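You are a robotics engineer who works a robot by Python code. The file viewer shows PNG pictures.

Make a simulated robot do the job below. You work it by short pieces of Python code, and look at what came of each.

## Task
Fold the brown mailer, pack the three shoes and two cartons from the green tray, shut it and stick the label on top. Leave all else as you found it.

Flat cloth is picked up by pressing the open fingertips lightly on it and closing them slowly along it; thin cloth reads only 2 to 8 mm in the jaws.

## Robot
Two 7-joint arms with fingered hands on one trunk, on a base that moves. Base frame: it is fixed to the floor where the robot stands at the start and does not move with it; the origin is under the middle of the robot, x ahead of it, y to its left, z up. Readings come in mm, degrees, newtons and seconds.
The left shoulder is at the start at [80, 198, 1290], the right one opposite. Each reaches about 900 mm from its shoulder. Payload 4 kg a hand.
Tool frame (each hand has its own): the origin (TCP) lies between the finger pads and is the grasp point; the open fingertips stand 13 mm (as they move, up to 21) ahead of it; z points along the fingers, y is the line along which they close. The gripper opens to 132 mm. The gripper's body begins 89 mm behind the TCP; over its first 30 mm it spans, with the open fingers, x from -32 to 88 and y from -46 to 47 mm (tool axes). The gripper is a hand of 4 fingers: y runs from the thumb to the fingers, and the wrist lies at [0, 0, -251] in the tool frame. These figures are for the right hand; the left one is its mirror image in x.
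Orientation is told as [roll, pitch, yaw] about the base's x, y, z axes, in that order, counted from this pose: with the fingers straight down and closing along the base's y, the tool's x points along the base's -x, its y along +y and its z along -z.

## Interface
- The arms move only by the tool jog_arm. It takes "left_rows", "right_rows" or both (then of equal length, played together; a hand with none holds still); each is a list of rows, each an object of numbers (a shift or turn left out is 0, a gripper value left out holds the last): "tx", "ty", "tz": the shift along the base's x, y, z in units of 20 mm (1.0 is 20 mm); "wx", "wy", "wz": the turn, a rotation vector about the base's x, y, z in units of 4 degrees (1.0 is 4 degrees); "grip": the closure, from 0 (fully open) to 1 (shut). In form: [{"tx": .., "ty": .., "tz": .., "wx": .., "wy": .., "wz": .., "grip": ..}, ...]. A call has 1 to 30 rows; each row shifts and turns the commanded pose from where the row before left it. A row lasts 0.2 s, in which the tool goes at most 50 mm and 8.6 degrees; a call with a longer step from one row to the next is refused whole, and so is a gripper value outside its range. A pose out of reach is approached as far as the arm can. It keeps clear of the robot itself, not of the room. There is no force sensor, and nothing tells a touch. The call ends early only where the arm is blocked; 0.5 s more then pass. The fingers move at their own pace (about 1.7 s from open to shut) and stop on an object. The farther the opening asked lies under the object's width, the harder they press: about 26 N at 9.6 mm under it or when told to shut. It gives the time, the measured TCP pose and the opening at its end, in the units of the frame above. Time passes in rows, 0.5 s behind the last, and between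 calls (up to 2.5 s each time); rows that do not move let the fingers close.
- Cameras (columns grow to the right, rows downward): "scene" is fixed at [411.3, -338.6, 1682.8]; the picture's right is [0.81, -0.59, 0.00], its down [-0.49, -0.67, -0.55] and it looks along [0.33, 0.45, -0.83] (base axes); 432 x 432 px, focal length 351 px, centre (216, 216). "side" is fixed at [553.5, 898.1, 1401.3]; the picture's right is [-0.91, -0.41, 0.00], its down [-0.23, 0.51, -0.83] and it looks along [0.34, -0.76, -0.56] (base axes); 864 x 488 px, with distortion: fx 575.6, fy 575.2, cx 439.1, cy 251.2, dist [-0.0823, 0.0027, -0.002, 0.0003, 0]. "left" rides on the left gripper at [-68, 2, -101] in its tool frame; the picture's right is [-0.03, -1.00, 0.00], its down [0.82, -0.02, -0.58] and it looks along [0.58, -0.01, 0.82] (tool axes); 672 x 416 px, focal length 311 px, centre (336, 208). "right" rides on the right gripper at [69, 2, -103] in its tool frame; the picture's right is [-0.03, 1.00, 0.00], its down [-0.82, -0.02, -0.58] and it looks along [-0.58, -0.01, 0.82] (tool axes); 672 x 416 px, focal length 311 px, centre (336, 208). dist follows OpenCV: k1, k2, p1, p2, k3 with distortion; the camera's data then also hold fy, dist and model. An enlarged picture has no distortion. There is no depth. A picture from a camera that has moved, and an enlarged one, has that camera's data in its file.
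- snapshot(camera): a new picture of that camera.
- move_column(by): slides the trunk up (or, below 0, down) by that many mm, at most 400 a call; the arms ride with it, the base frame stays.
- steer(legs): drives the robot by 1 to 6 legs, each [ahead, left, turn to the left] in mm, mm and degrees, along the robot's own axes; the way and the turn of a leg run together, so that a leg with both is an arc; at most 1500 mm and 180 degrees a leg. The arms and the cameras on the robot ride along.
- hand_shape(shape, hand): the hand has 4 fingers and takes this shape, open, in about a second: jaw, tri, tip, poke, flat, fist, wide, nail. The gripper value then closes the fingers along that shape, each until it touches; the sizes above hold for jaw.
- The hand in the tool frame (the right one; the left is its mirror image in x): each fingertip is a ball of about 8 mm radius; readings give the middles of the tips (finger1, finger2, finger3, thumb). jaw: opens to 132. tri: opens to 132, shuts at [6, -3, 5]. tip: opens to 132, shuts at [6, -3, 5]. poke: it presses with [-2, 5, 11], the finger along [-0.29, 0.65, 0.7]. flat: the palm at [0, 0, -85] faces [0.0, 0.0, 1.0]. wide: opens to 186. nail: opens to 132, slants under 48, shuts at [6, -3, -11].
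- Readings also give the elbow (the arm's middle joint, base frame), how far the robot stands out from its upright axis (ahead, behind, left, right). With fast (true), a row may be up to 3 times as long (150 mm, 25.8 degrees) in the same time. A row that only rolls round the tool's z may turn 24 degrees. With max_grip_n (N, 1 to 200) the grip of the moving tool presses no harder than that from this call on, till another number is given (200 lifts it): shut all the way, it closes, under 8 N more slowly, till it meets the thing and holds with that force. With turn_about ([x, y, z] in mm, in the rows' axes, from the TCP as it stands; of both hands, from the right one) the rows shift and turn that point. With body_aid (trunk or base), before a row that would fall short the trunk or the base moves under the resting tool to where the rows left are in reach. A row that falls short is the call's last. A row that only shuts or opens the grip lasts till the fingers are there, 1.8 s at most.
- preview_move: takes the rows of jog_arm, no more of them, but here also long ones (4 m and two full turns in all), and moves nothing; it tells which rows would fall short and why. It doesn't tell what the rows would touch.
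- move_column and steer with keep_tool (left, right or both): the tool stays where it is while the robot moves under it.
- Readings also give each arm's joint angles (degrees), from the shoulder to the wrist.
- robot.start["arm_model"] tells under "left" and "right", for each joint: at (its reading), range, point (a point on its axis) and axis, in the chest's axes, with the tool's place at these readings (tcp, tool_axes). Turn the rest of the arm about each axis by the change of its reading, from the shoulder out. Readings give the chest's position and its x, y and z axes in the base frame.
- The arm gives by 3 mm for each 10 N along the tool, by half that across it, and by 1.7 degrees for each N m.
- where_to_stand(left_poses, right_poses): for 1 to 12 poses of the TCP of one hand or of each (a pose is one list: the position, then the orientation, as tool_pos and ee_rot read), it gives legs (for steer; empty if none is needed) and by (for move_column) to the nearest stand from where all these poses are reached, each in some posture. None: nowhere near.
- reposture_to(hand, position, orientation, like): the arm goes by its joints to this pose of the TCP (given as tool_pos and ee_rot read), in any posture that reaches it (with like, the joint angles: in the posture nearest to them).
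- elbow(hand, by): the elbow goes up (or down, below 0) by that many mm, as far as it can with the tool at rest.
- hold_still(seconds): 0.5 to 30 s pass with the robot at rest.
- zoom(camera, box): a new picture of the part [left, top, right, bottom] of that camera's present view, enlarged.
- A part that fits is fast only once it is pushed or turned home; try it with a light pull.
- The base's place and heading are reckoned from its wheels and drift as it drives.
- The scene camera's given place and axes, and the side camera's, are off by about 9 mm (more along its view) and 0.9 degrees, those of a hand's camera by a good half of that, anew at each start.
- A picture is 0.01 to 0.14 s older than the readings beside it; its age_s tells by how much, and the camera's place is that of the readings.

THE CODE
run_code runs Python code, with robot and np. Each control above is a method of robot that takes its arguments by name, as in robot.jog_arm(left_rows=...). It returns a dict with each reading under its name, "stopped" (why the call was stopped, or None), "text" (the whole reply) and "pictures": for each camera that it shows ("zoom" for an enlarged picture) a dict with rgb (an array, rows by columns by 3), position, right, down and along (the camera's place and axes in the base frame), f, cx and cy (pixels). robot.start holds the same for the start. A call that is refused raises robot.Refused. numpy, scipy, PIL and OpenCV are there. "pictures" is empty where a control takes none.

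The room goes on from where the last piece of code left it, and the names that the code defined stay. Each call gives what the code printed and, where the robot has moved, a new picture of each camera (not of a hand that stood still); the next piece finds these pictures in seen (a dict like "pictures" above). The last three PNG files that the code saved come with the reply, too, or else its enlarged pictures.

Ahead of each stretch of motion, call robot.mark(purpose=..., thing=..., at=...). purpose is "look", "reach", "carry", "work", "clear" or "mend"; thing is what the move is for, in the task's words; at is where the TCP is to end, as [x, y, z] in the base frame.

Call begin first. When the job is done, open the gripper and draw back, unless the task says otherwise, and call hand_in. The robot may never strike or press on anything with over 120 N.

Request:
begin()

```text
The code runs in /workdir/runs/start0.
time: 0.0
left_tool_pos: [362.0, 386.6, 917.2]
left_ee_rot: [0.0, 0.1, -0.1]
left_finger_gap: 132.1
left_shape: jaw
left_fingertips: [[-18.0, 74.0, 5.7], [17.8, 74.1, 4.8], [17.9, -75.0, 5.2], [-18.7, -73.8, 4.9]]
left_joint angles: [33.8, -39.9, 90.1, 63.4, 61.9, -150.1, 118.1]
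left_elbow: [118.7, 222.4, 1082.2]
right_tool_pos: [318.0, 1.5, 945.6]
right_ee_rot: [0.0, 0.1, 0.0]
right_finger_gap: 131.9
right_shape: jaw
right_fingertips: [[18.4, 74.8, 5.0], [-18.3, 73.5, 5.3], [-18.2, -74.8, 5.7], [18.1, -73.9, 5.3]]
right_joint angles: [-39.8, -47.4, 93.5, 71.9, 105.8, 163.9, 55.6]
right_elbow: [96.6, -182.7, 1084.9]
trunk travel left (down, up): [-699.0, 141.0]
robot x, y, heading: [-1.9, -3.2, -0.2]
stands out: [457.0, 275.0, 470.0, 360.0]
chest position: [1.6, 0.8, 1289.7]
chest axes: [[1.0, 0.0, -0.001], [0.0, 1.0, -0.0006], [0.001, 0.0006, 1.0]]
at 0 s; pictures: scene, right, left, side
```

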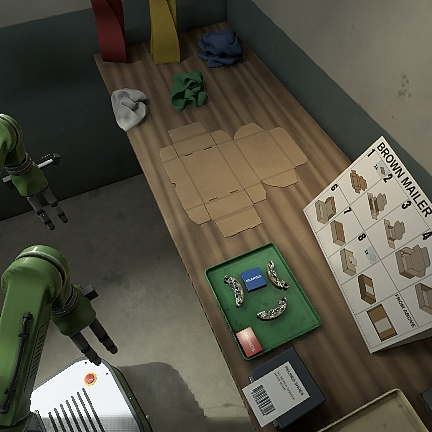

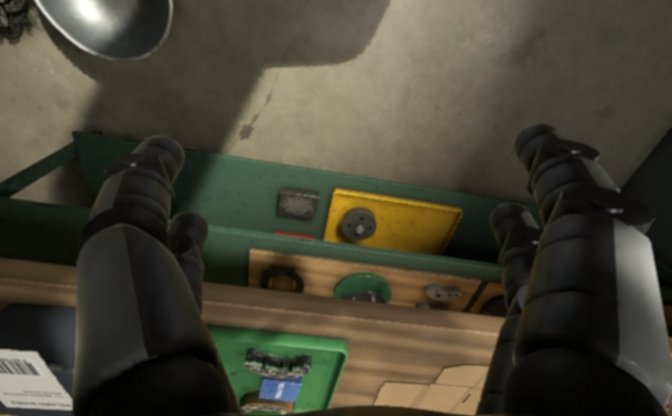

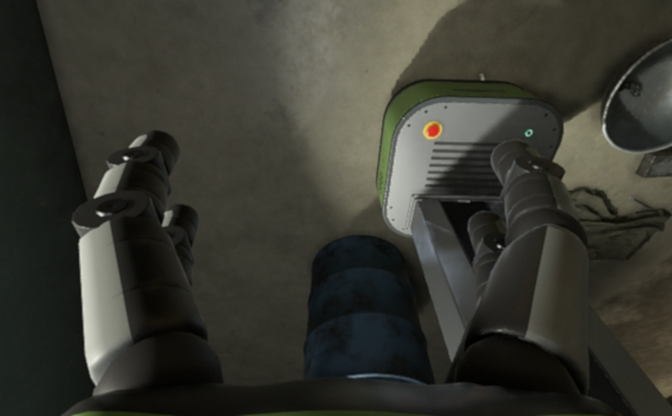

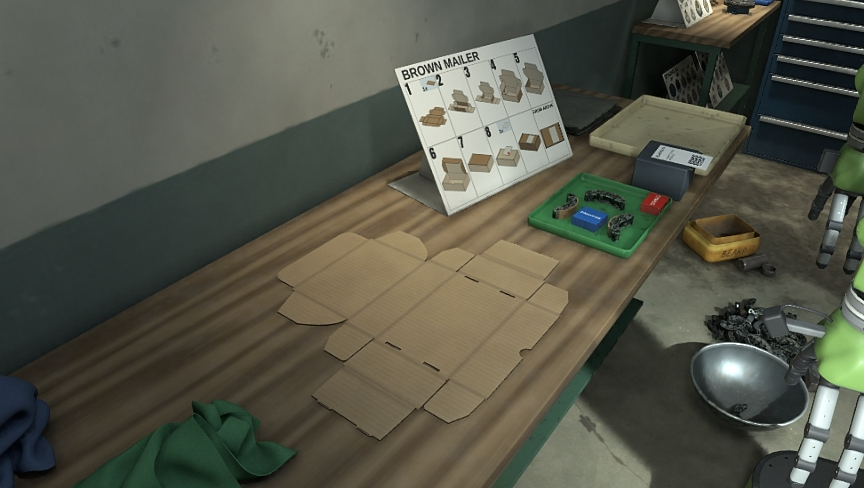

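```python
from PIL import Image
def sv(p,name,scale=1):
    im=Image.fromarray(p['rgb'])
    if scale!=1: im=im.resize((int(im.width*scale),int(im.height*scale)),Image.LANCZOS)
    im.save(name)
z1=robot.zoom(camera='side',box=[390,25,580,215])['pictures']['zoom']
z2=robot.zoom(camera='scene',box=[295,130,432,360])['pictures']['zoom']
z3=robot.zoom(camera='scene',box=[150,105,320,245])['pictures']['zoom']
for z in (z1,z2,z3): print(z['rgb'].shape,{k:v for k,v in z.items() if k!='rgb'})
print({k:v for k,v in robot.start.items() if k not in('pictures','text')})
for k,p in robot.start['pictures'].items(): print(k,{a:b for a,b in p.items() if a!='rgb'})
```

```text
(486, 864, 3) {'position': array([ 553.5,  898.1, 1401.3]), 'right': array([-0.9136, -0.4065,  0.    ]), 'down': array([-0.2278,  0.512 , -0.8282]), 'along': array([ 0.3367, -0.7567, -0.5604]), 'f': 1445.9, 'cx': 314.5, 'cy': 577.3, 'age_s': 0.031}
(432, 432, 3) {'position': array([ 411.3, -338.6, 1682.8]), 'right': array([ 0.8083, -0.5888,  0.    ]), 'down': array([-0.491 , -0.674 , -0.5519]), 'along': array([ 0.325 ,  0.4461, -0.8339]), 'f': 658.7, 'cx': 26.3, 'cy': 161.5, 'age_s': 0.027}
(432, 432, 3) {'position': array([ 411.3, -338.6, 1682.8]), 'right': array([ 0.8083, -0.5888,  0.    ]), 'down': array([-0.491 , -0.674 , -0.5519]), 'along': array([ 0.325 ,  0.4461, -0.8339]), 'f': 891.2, 'cx': 167.7, 'cy': 320.2, 'age_s': 0.027}
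{'stopped': None, 'time': 0.0, 'left_tool_pos': [362.0, 386.6, 917.2], 'left_ee_rot': [0.0, 0.1, -0.1], 'left_finger_gap': 132.1, 'left_shape': 'jaw', 'left_fingertips': [[-18.0, 74.0, 5.7], [17.8, 74.1, 4.8], [17.9, -75.0, 5.2], [-18.7, -73.8, 4.9]], 'left_joint angles': [33.8, -39.9, 90.1, 63.4, 61.9, -150.1, 118.1], 'left_elbow': [118.7, 222.4, 1082.2], 'right_tool_pos': [318.0, 1.5, 945.6], 'right_ee_rot': [0.0, 0.1, 0.0], 'right_finger_gap': 131.9, 'right_shape': 'jaw', 'right_fingertips': [[18.4, 74.8, 5.0], [-18.3, 73.5, 5.3], [-18.2, -74.8, 5.7], [18.1, -73.9, 5.3]], 'right_joint angles': [-39.8, -47.4, 93.5, 71.9, 105.8, 163.9, 55.6], 'right_elbow': [96.6, -182.7, 1084.9], 'trunk travel left (down, up)': [-699.0, 141.0], 'robot x, y, heading': [-1.9, -3.2, -0.2], 'stands out': [457.0, 275.0, 470.0, 360.0], 'chest position': [1.6, 0.8, 1289.7], 'chest axes': [[1.0, 0.0, -0.001], [0.0, 1.0, -0.0006], [0.001, 0.0006, 1.0]], 'arm_model': {'left': {'at': [33.79, -39.91, 90.14, 63.4, 61.9, -150.13, 118.1], 'range': [[-107.0, 107.0], [-66.0, 124.0], [-26.0, 95.0], [2.0, 147.0], [-164.0, 164.0], [-164.0, 164.0], [-172.0, 172.0]], 'point': [[78.6, 196.6, 100.4], [78.7, 196.7, 0.3], [-10.7, 136.9, -128.6], [115.8, 221.5, -208.2], [202.2, 279.3, -201.9], [360.0, 385.0, -118.5], [360.1, 385.1, -188.5]], 'axis': [[-0.001, -0.0006, 1.0], [0.5562, -0.831, 0.0], [0.5562, -0.831, 0.0], [0.5562, -0.831, 0.0], [-0.761, -0.5093, -0.4019], [-0.4089, -0.7645, 0.4984], [-0.0014, -0.0016, 1.0]], 'slides': [False, False, False, False, False, False, False], 'tcp': [360.4, 385.4, -369.9], 'tool_axes': [[-1.0, 0.0003, -0.0014], [0.0003, 1.0, 0.0016], [0.0014, 0.0016, -1.0]]}, 'right': {'at': [-39.8, -47.42, 93.53, 71.94, 105.84, 163.87, 55.63], 'range': [[-107.0, 107.0], [-66.0, 124.0], [-26.0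, 95.0], [2.0, 147.0], [-164.0, 164.0], [-164.0, 164.0], [-172.0, 172.0]], 'point': [[78.6, -198.4, 100.1], [78.7, -198.4, 0.1], [-16.2, -277.4, -113.7], [96.1, -183.9, -204.0], [175.3, -117.9, -189.7], [315.9, -0.8, -91.9], [316.0, -0.7, -161.9]], 'axis': [[0.001, 0.0006, -1.0], [0.6402, -0.7682, 0.0001], [0.6402, -0.7682, 0.0001], [0.6402, -0.7682, 0.0001], [0.6775, 0.5646, 0.4713], [0.4893, 0.7152, -0.499], [0.001, 0.0009, -1.0]], 'slides': [False, False, False, False, False, False, False], 'tcp': [316.1, -0.5, -343.3], 'tool_axes': [[-1.0, 0.0001, -0.001], [0.0001, 1.0, 0.0009], [0.001, 0.0009, -1.0]]}}}
scene {'position': array([ 411.3, -338.6, 1682.8]), 'right': array([ 0.8083, -0.5888,  0.    ]), 'down': array([-0.491 , -0.674 , -0.5519]), 'along': array([ 0.325 ,  0.4461, -0.8339]), 'f': 350.7, 'cx': 216.0, 'cy': 216.0, 'age_s': 0.027}
right {'position': array([ 248.1,    3.1, 1049.4]), 'right': array([2.460e-02, 9.997e-01, 7.000e-04]), 'down': array([ 0.817 , -0.0205,  0.5763]), 'along': array([ 0.5761, -0.0136, -0.8173]), 'f': 310.9, 'cx': 336.0, 'cy': 208.0, 'age_s': 0.03}
left {'position': array([ 431. ,  387.4, 1020.3]), 'right': array([ 0.0241, -0.9997, -0.    ]), 'down': array([-0.8161, -0.0197,  0.5776]), 'along': array([-0.5774, -0.0139, -0.8164]), 'f': 310.9, 'cx': 336.0, 'cy': 208.0, 'age_s': 0.047}
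side {'position': array([ 553.5,  898.1, 1401.3]), 'right': array([-0.9136, -0.4065,  0.    ]), 'down': array([-0.2278,  0.512 , -0.8282]), 'along': array([ 0.3367, -0.7567, -0.5604]), 'f': 575.6, 'cx': 439.1, 'cy': 251.2, 'fy': 575.2, 'dist': array([-0.0823,  0.0027, -0.002 ,  0.0003,  0.    ]), 'model': 'radial', 'age_s': 0.031}
at 0 s; pictures: 002_zoom.png, 003_zoom.png, 004_zoom.png
```

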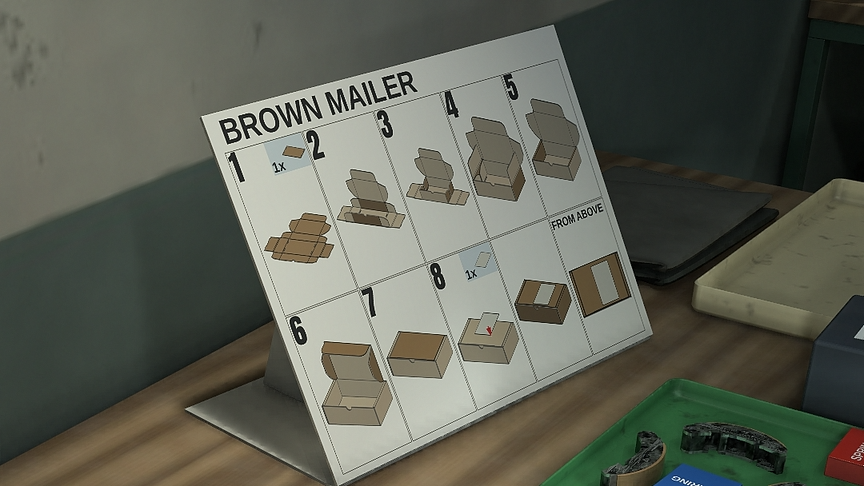

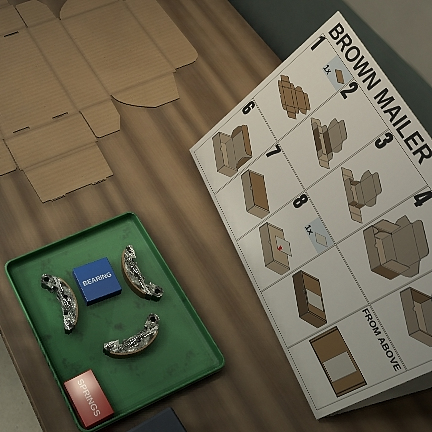

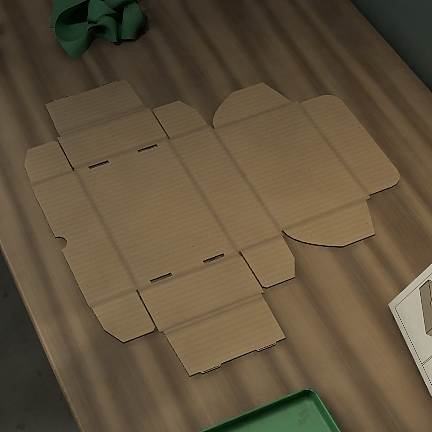

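```python
def Z(cam,box):
    return robot.zoom(camera=cam,box=box)['pictures']['zoom']
a=Z('side',[410,55,500,135]); b=Z('side',[470,45,560,125]); c=Z('side',[430,105,580,205])
sv(a,'a.png',1.5);sv(b,'b.png',1.5);sv(c,'c.png',1.5)
```

```text
at 0 s; pictures: a.png, b.png, c.png
```

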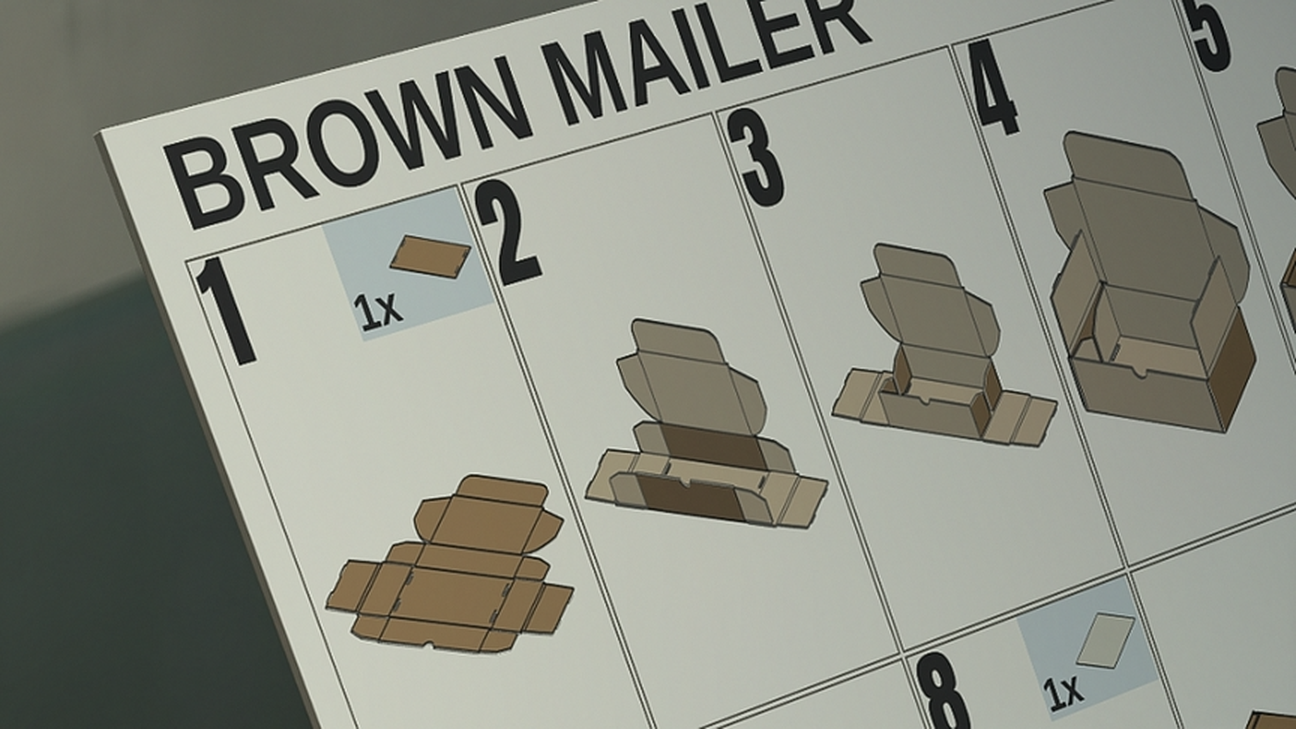

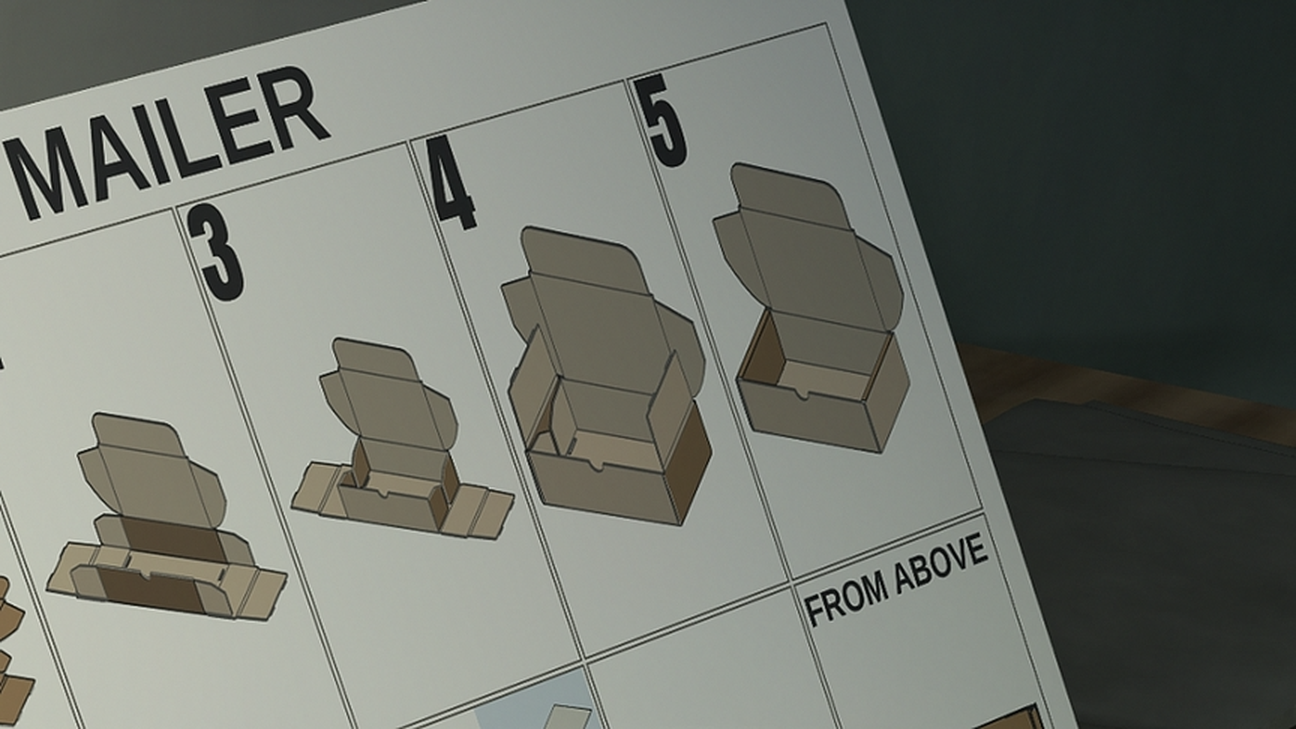

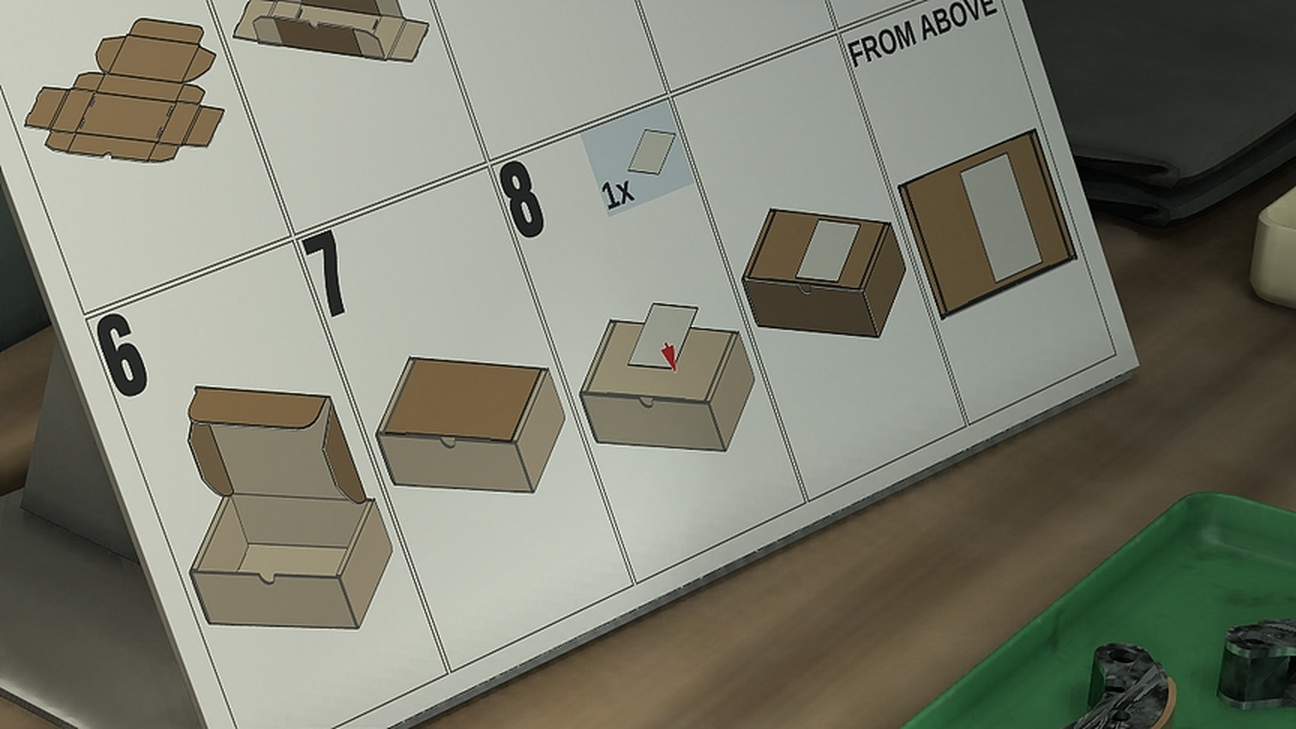

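```python
a=Z('scene',[340,160,420,240]); b=Z('scene',[360,210,432,320]); c=Z('side',[260,215,590,455])
sv(a,'a.png',2);sv(b,'b.png',2);sv(c,'c.png',1.5)
```

```text
at 0 s; pictures: a.png, b.png, c.png
```

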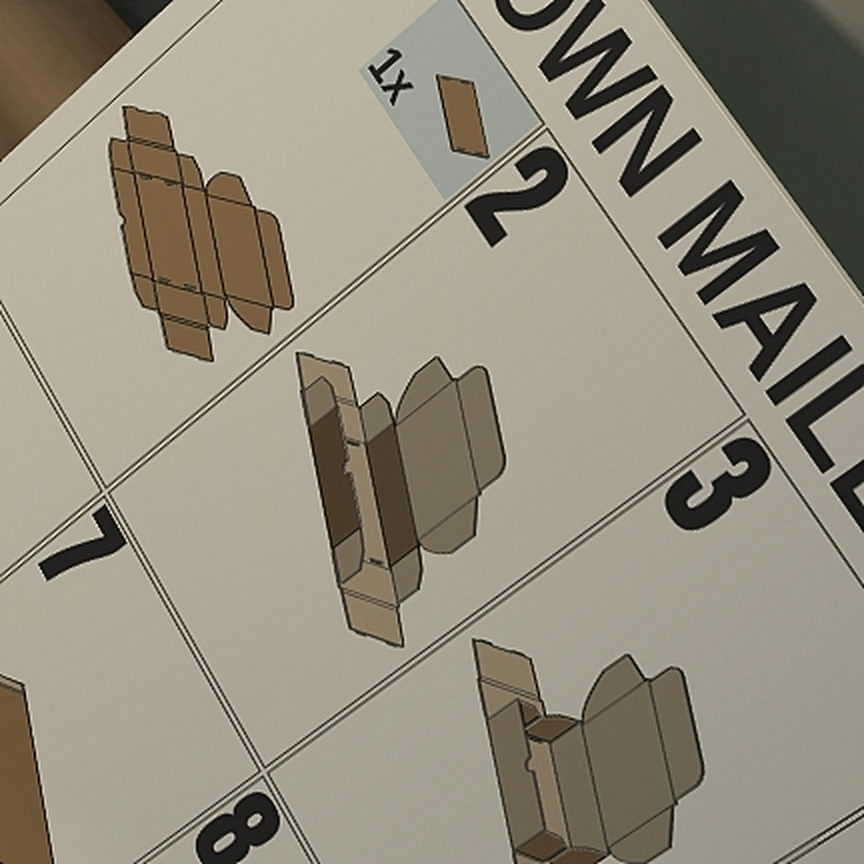

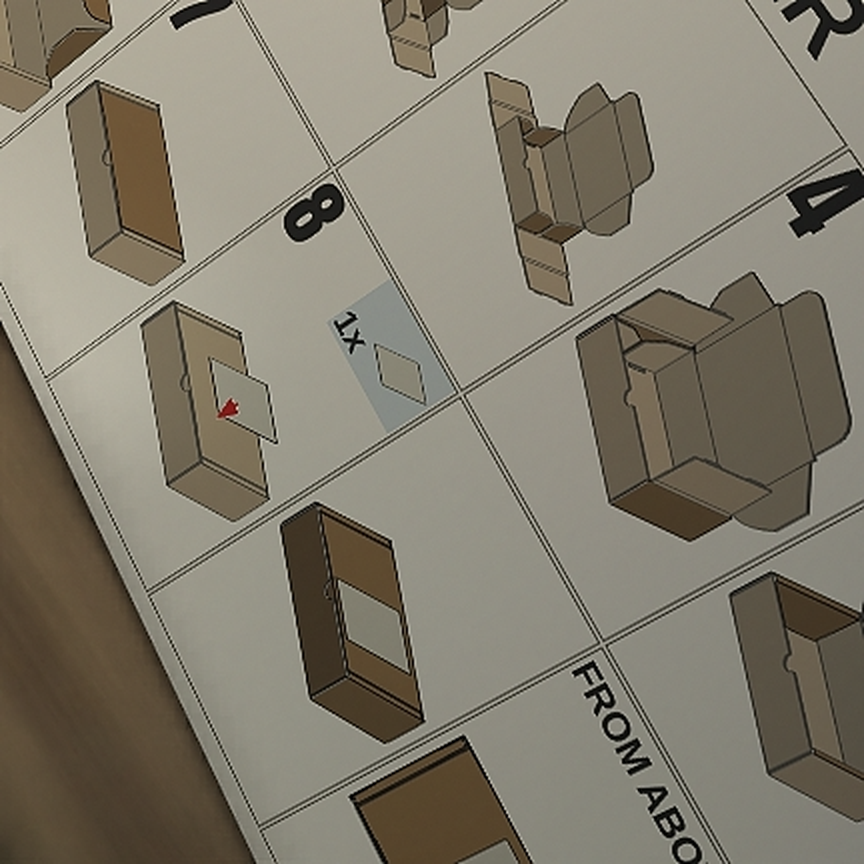

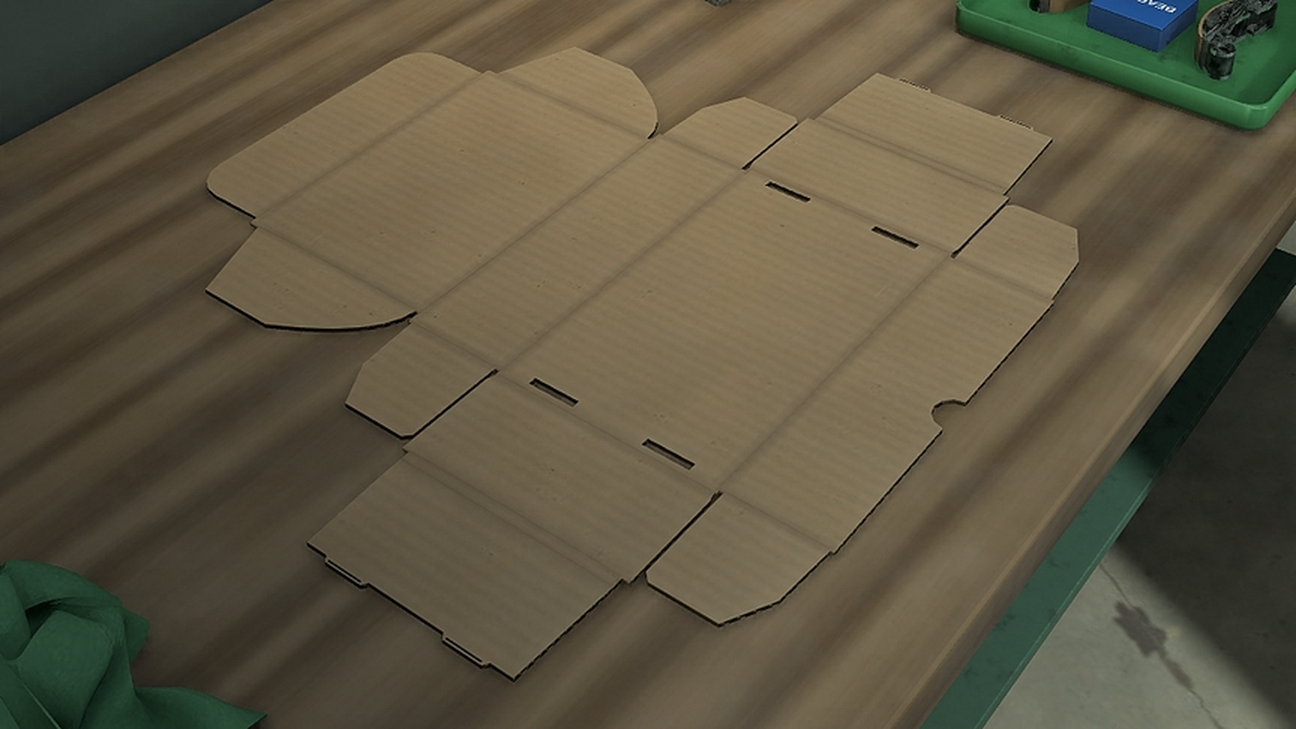

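```python
a=Z('side',[520,165,690,265]); b=Z('side',[620,125,730,205]); c=Z('scene',[225,330,335,432])
sv(a,'a.png',1.5);sv(b,'b.png',1.5);sv(c,'c.png',2)
```

```text
at 0 s; pictures: a.png, b.png, c.png
```

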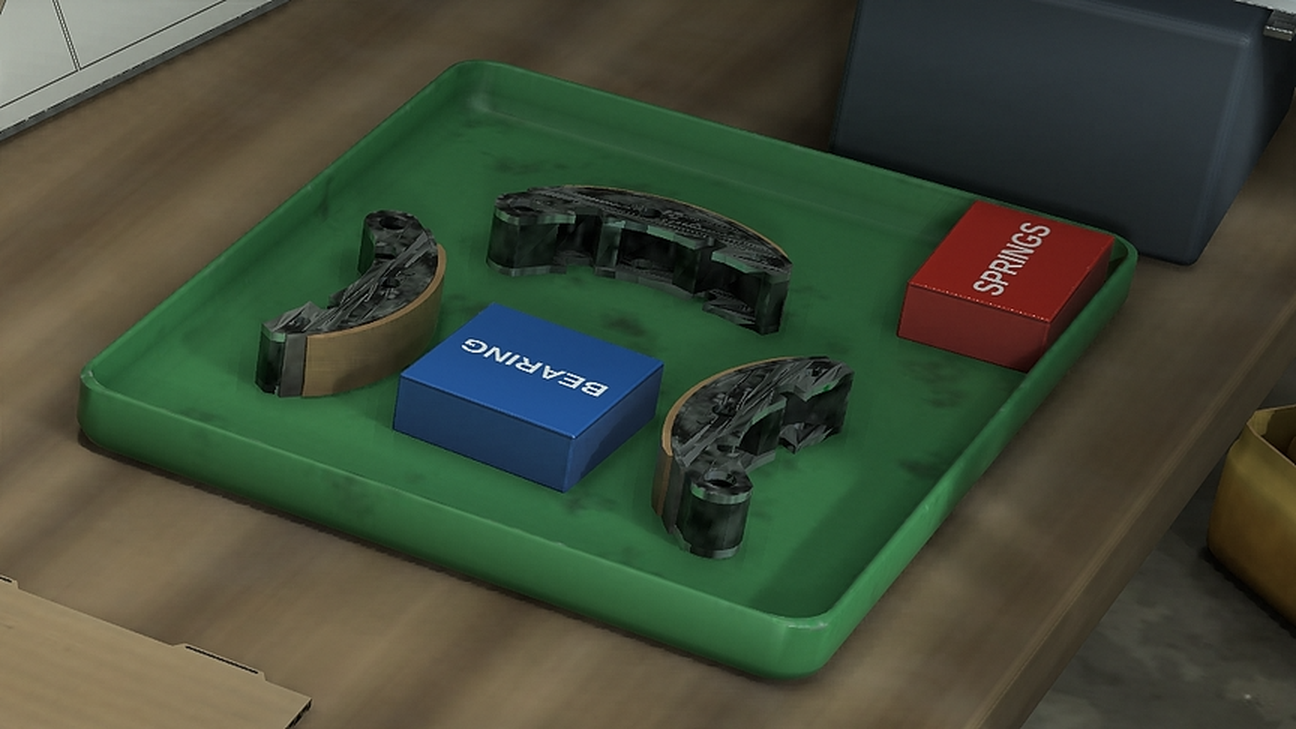

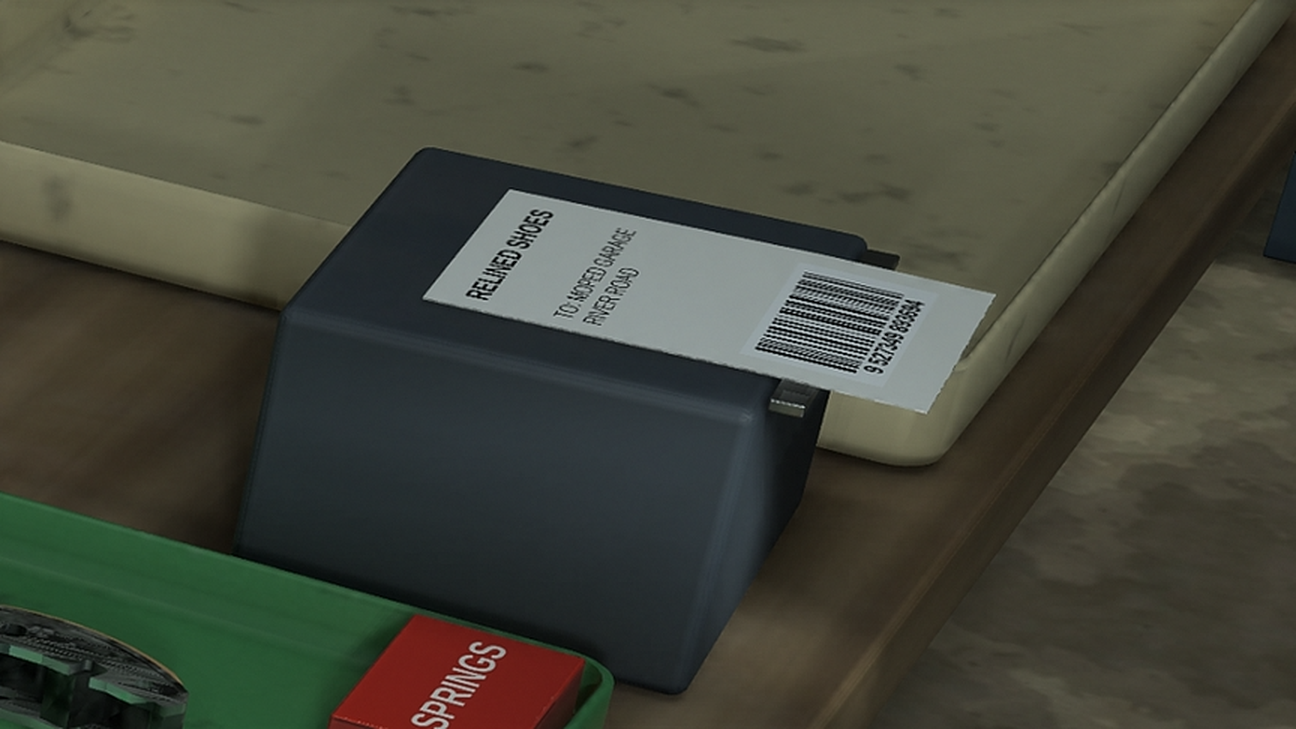

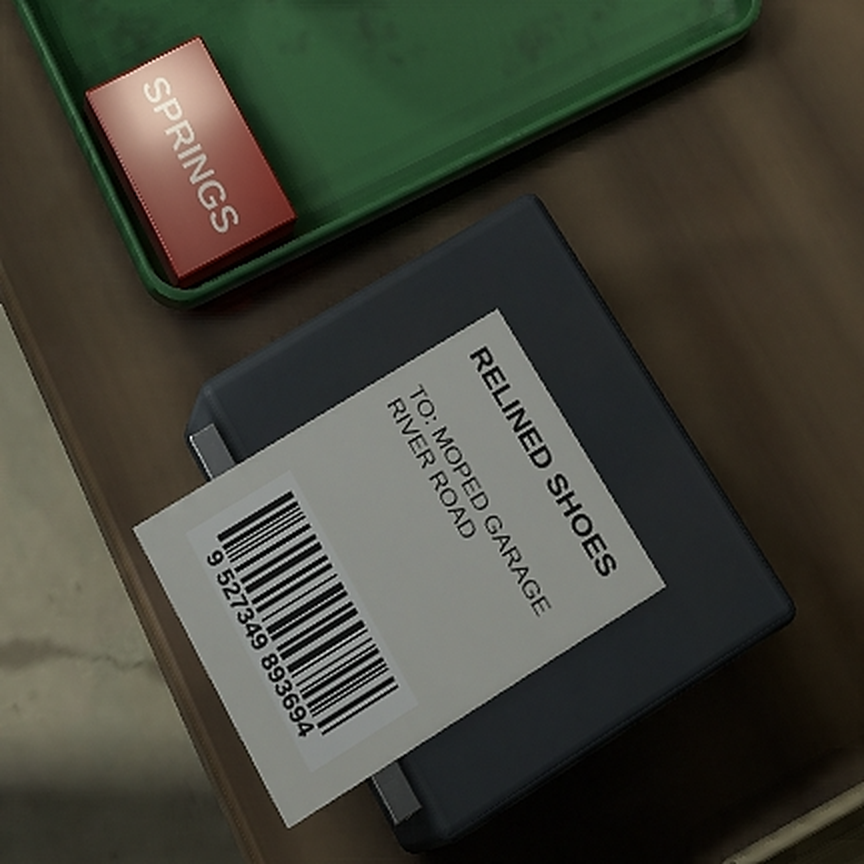

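```python
import cv2
np.set_printoptions(precision=1,suppress=True,linewidth=160)
def ray(p,u,v):
    if 'dist' in p and p.get('dist') is not None and np.any(p['dist']):
        K=np.array([[p['f'],0,p['cx']],[0,p.get('fy',p['f']),p['cy']],[0,0,1]])
        x,y=cv2.undistortPoints(np.array([[[u,v]]],float),K,np.array(p['dist']))[0,0]
    else:
        x=(u-p['cx'])/p['f']; y=(v-p['cy'])/p['f']
    d=p['along']+x*p['right']+y*p['down']
    return np.array(p['position'],float),d/np.linalg.norm(d)
def onz(p,u,v,z):
    o,d=ray(p,u,v); return o+d*(z-o[2])/d[2]
def tri(*obs):
    A=np.zeros((3,3));b=np.zeros(3);R=[]
    for p,u,v in obs:
        o,d=ray(p,u,v);M=np.eye(3)-np.outer(d,d);A+=M;b+=M@o;R.append((o,M))
    X=np.linalg.solve(A,b)
    return X,[float(np.linalg.norm(M@(X-o))) for o,M in R]
def proj(p,X):
    X=np.atleast_2d(X)-p['position']
    c=np.stack([X@p['right'],X@p['down'],X@p['along']],-1)
    x=c[:,0]/c[:,2];y=c[:,1]/c[:,2]
    if 'dist' in p and p.get('dist') is not None:
        k1,k2,p1,p2,k3=p['dist'];r2=x*x+y*y;k=1+k1*r2+k2*r2*r2+k3*r2**3
        x,y=x*k+2*p1*x*y+p2*(r2+2*x*x),y*k+p1*(r2+2*y*y)+2*p2*x*y
    return np.stack([x*p['f']+p['cx'],y*p.get('fy',p['f'])+p['cy']],-1)
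S0=Z('scene',[150,105,320,245]); D0=Z('side',[260,215,590,455])
sv(S0,'a.png',3); sv(D0,'b.png',1.5)
# rough correspondences
pairs=[((1037/3.0*0+0,0),(0,0))]
```

```text
at 0 s; pictures: a.png, b.png
```

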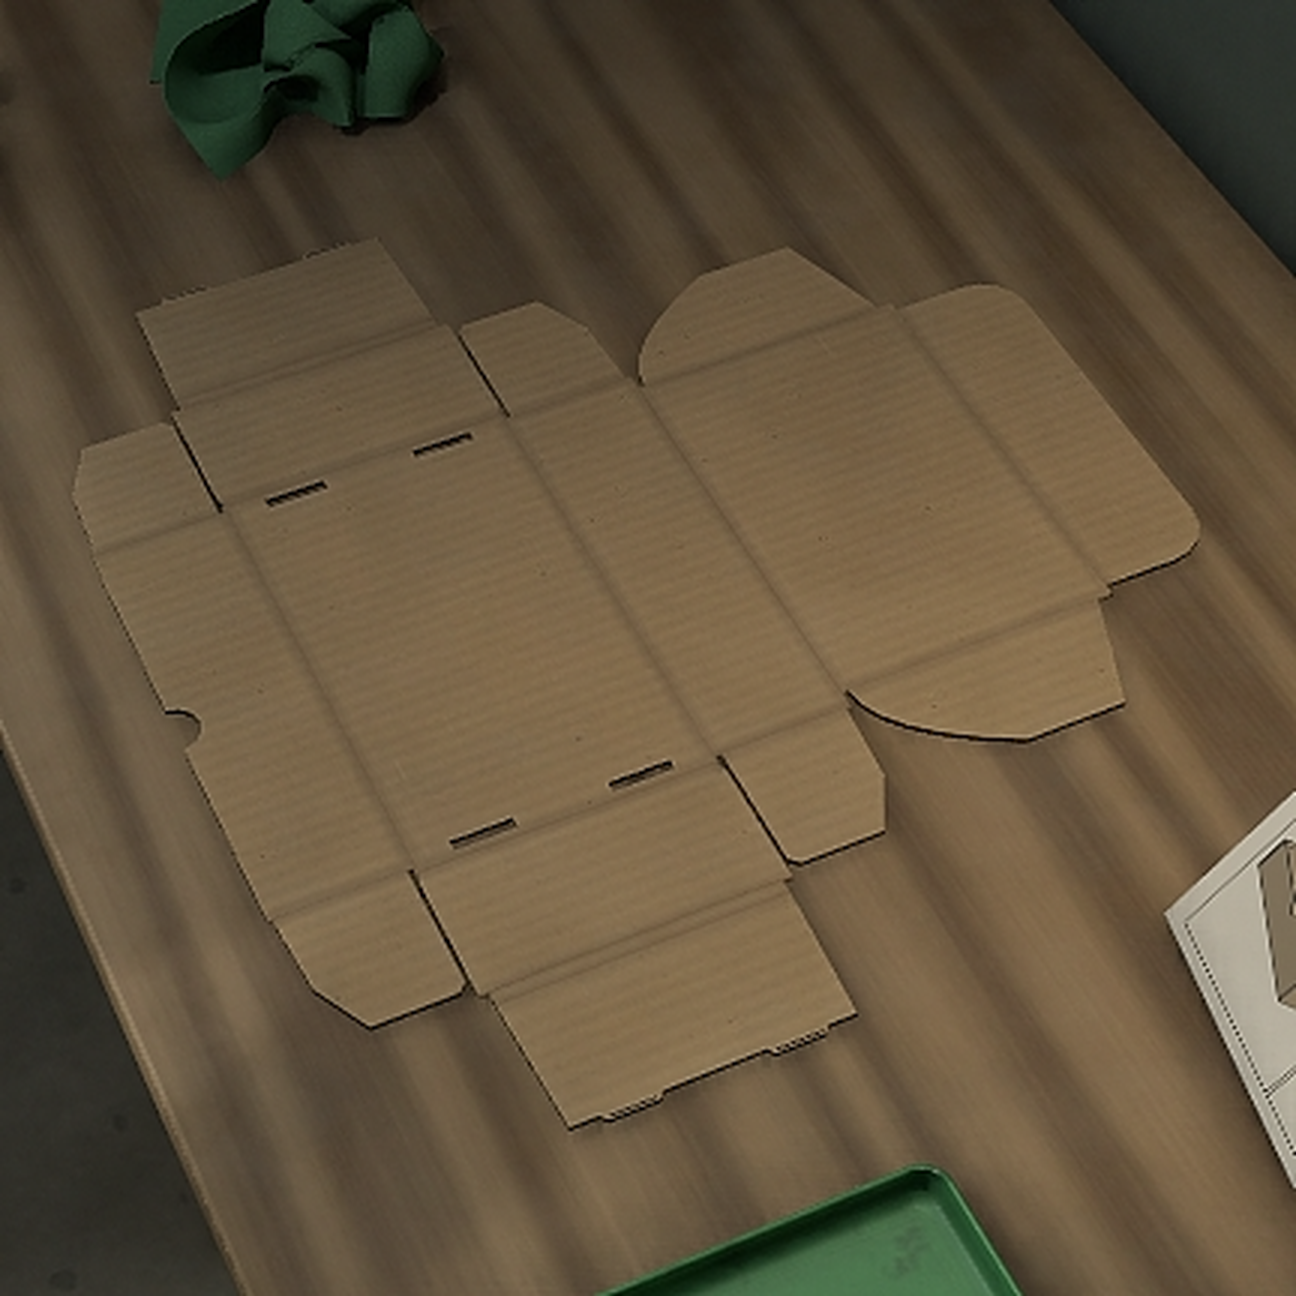

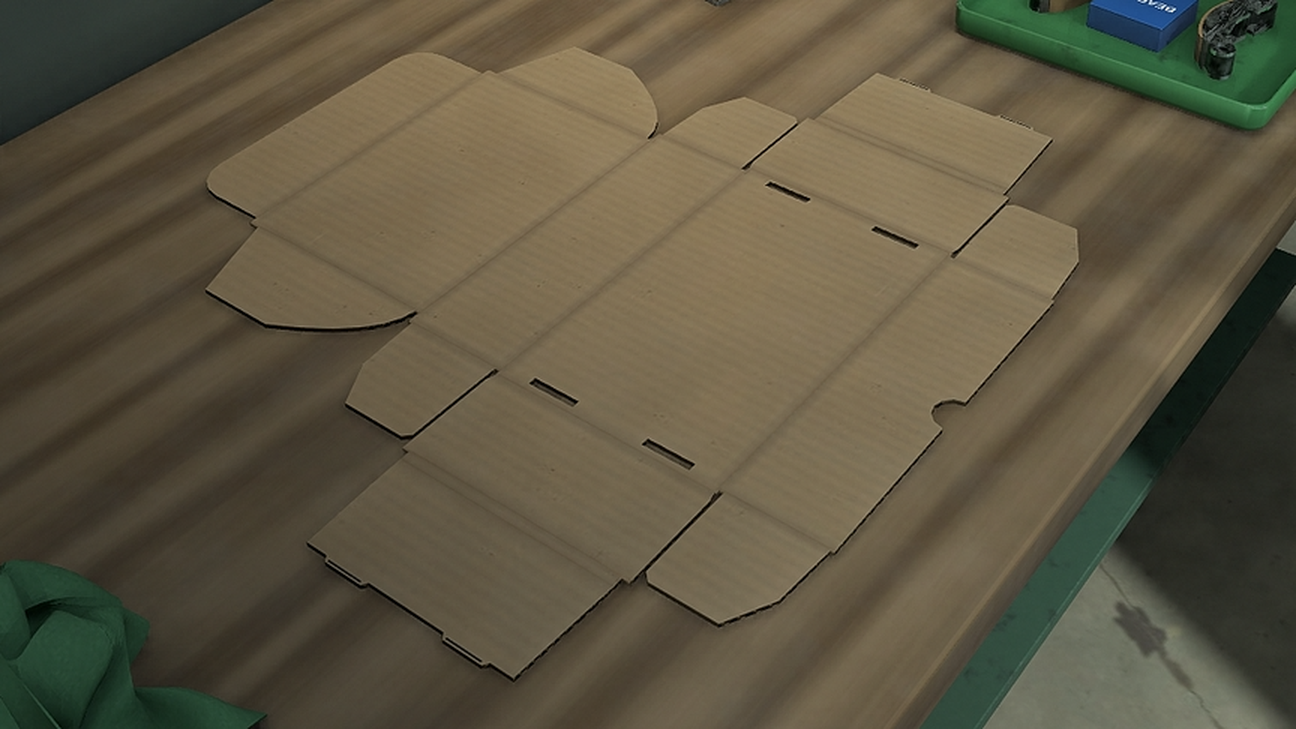

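```python
pairs={
'Lin_f':((137,314),(514,677)),
'Lin_b':((378,238),(308,543)),
'Rin_f':((569,1127),(1052,139)),
'Rin_b':((856,1014),(877,73)),
'slotLf':((296,493),(668,453)),
'slotLb':((442,444),(554,391)),
'slotRf':((482,832),(895,237)),
'slotRb':((641,773),(788,191)),
'cLf':((221,511),(718,493)),
'cLb':((508,415),(496,370)),
'cRf':((412,871),(953,257)),
'cRb':((720,757),(745,168)),
'lidL':((788,248),(206,290)),
'lidR':((1124,703),(576,47)),
'earRf':((371,1026),(1077,229)),
'earRb':((884,831),(744,98)),
'earLb':((538,302),(346,403)),
'earLf':((83,448),(720,623)),
}
for k,(a,b) in pairs.items():
    X,e=tri((S0,(a[0]+.5)/3-.5,(a[1]+.5)/3-.5),(D0,(b[0]+.5)/1.5-.5,(b[1]+.5)/1.5-.5));print(k,X,np.round(e,1))
```

```text
Lin_f [813.4 513.  815.3] [9.4 9.4]
Lin_b [931.8 487.5 816.1] [9.4 9.4]
Rin_f [709.7  48.3 819.3] [13.4 13.4]
Rin_b [827.3  22.1 820.5] [13.1 13.1]
slotLf [808.3 373.9 818. ] [10.3 10.3]
slotLb [876.4 358.9 818.9] [10.2 10.2]
slotRf [763.8 176.2 820. ] [12.2 12.2]
slotRb [832.4 161.1 820.8] [12.3 12.3]
cLf [777.2 386.2 816.2] [10. 10.]
cLb [910.7 356.3 818.1] [10.5 10.5]
cRf [730.5 178.3 818.4] [12.6 12.6]
cRb [863.7 149.  819.9] [12.3 12.3]
lidL [1080.4  364.8  818.8] [10.1 10.1]
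lidR [1013.6   71.1  821.5] [12.7 12.7]
earRf [675.6 128.4 819.2] [13.3 13.3]
earRb [892.7  81.1 820. ] [12.6 12.6]
earLb [965.4 406.4 817.8] [9.8 9.8]
earLf [747.6 454.1 816.5] [10.5 10.5]
at 0 s; pictures: none, as the robot has not moved
```

```python
def rect(p,z,o,ang,ur,vr,s=2,grid=20,name=None):
    # plane picture: u along ang (up in picture), v to left
    ca,sa=np.cos(np.radians(ang)),np.sin(np.radians(ang))
    us=np.arange(ur[1],ur[0],-1/s); vs=np.arange(vr[1],vr[0],-1/s)
    V,U=np.meshgrid(vs,us)
    X=np.stack([o[0]+U*ca-V*sa,o[1]+U*sa+V*ca,np.full_like(U,z)],-1)
    q=proj(p,X.reshape(-1,3)).reshape(U.shape+(2,)).astype(np.float32)
    im=cv2.remap(p['rgb'],q[...,0],q[...,1],cv2.INTER_CUBIC)
    im=np.ascontiguousarray(im)
    if grid:
        for u in range(int(np.ceil(ur[0]/grid))*grid,int(ur[1]),grid):
            r=int(round((ur[1]-u)*s)); cv2.line(im,(0,r),(12,r),(255,255,0),1); cv2.putText(im,str(u),(14,r+4),0,.4,(255,255,0),1)
        for v in range(int(np.ceil(vr[0]/grid))*grid,int(vr[1]),grid):
            c=int(round((vr[1]-v)*s)); cv2.line(im,(c,0),(c,12),(255,255,0),1); cv2.putText(im,str(v),(c-12,24),0,.35,(255,255,0),1)
    if name: Image.fromarray(im).save(name)
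    return im
rect(S0,819,(812,274),-12.7,(-160,340),(-270,270),s=2.4,name='a.png')
rect(D0,819,(828,262),-12.7,(-160,340),(-270,270),s=2.4,name='b.png');
```

```text
at 0 s; pictures: a.png, b.png
```

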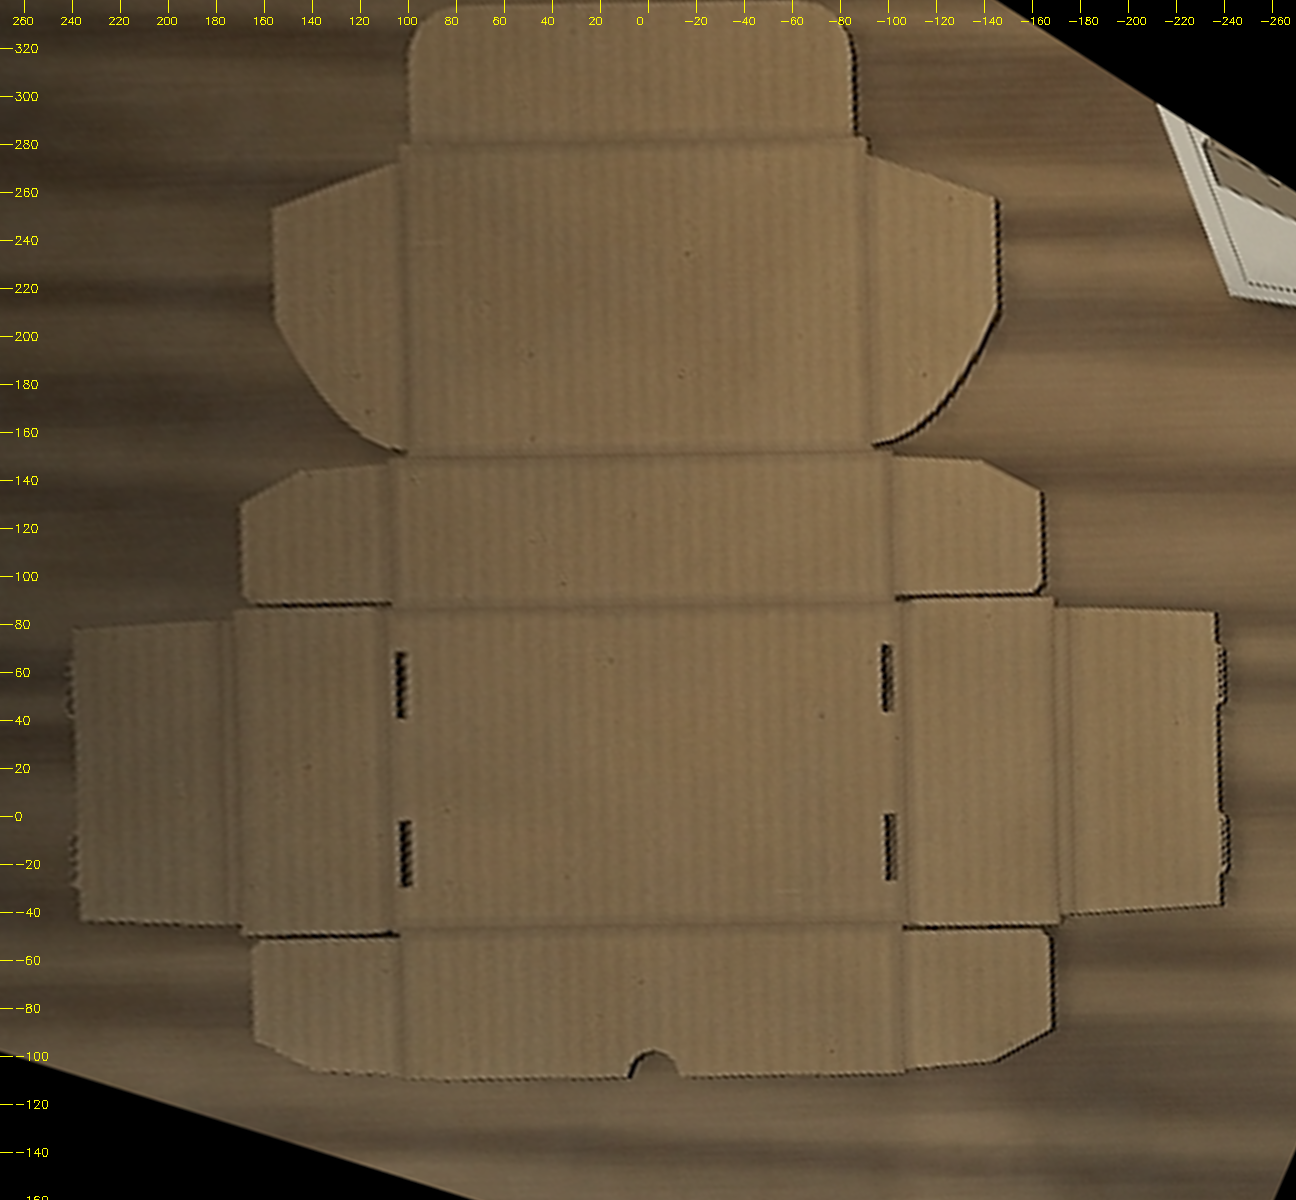

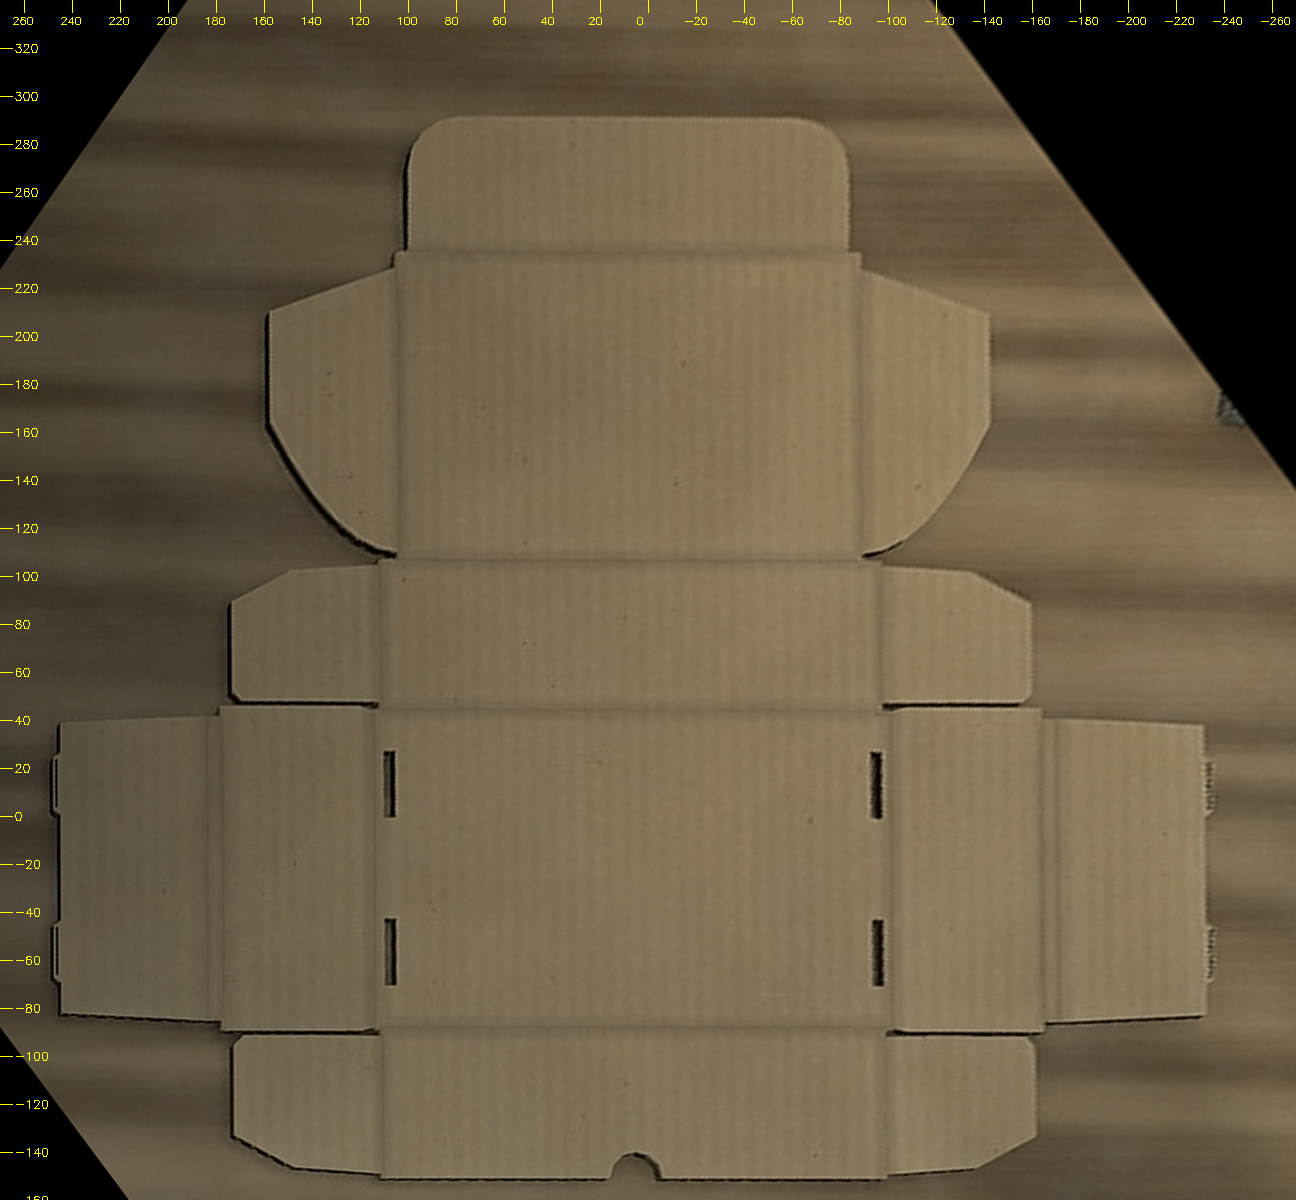

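```python
a=Z('side',[300,370,444,451]); b=Z('side',[265,255,409,336]); c=Z('side',[720,120,864,488])
sv(a,'a.png',1.5);sv(b,'b.png',1.5);sv(c,'c.png',1.5)
```

```text
at 0 s; pictures: a.png, b.png, c.png
```

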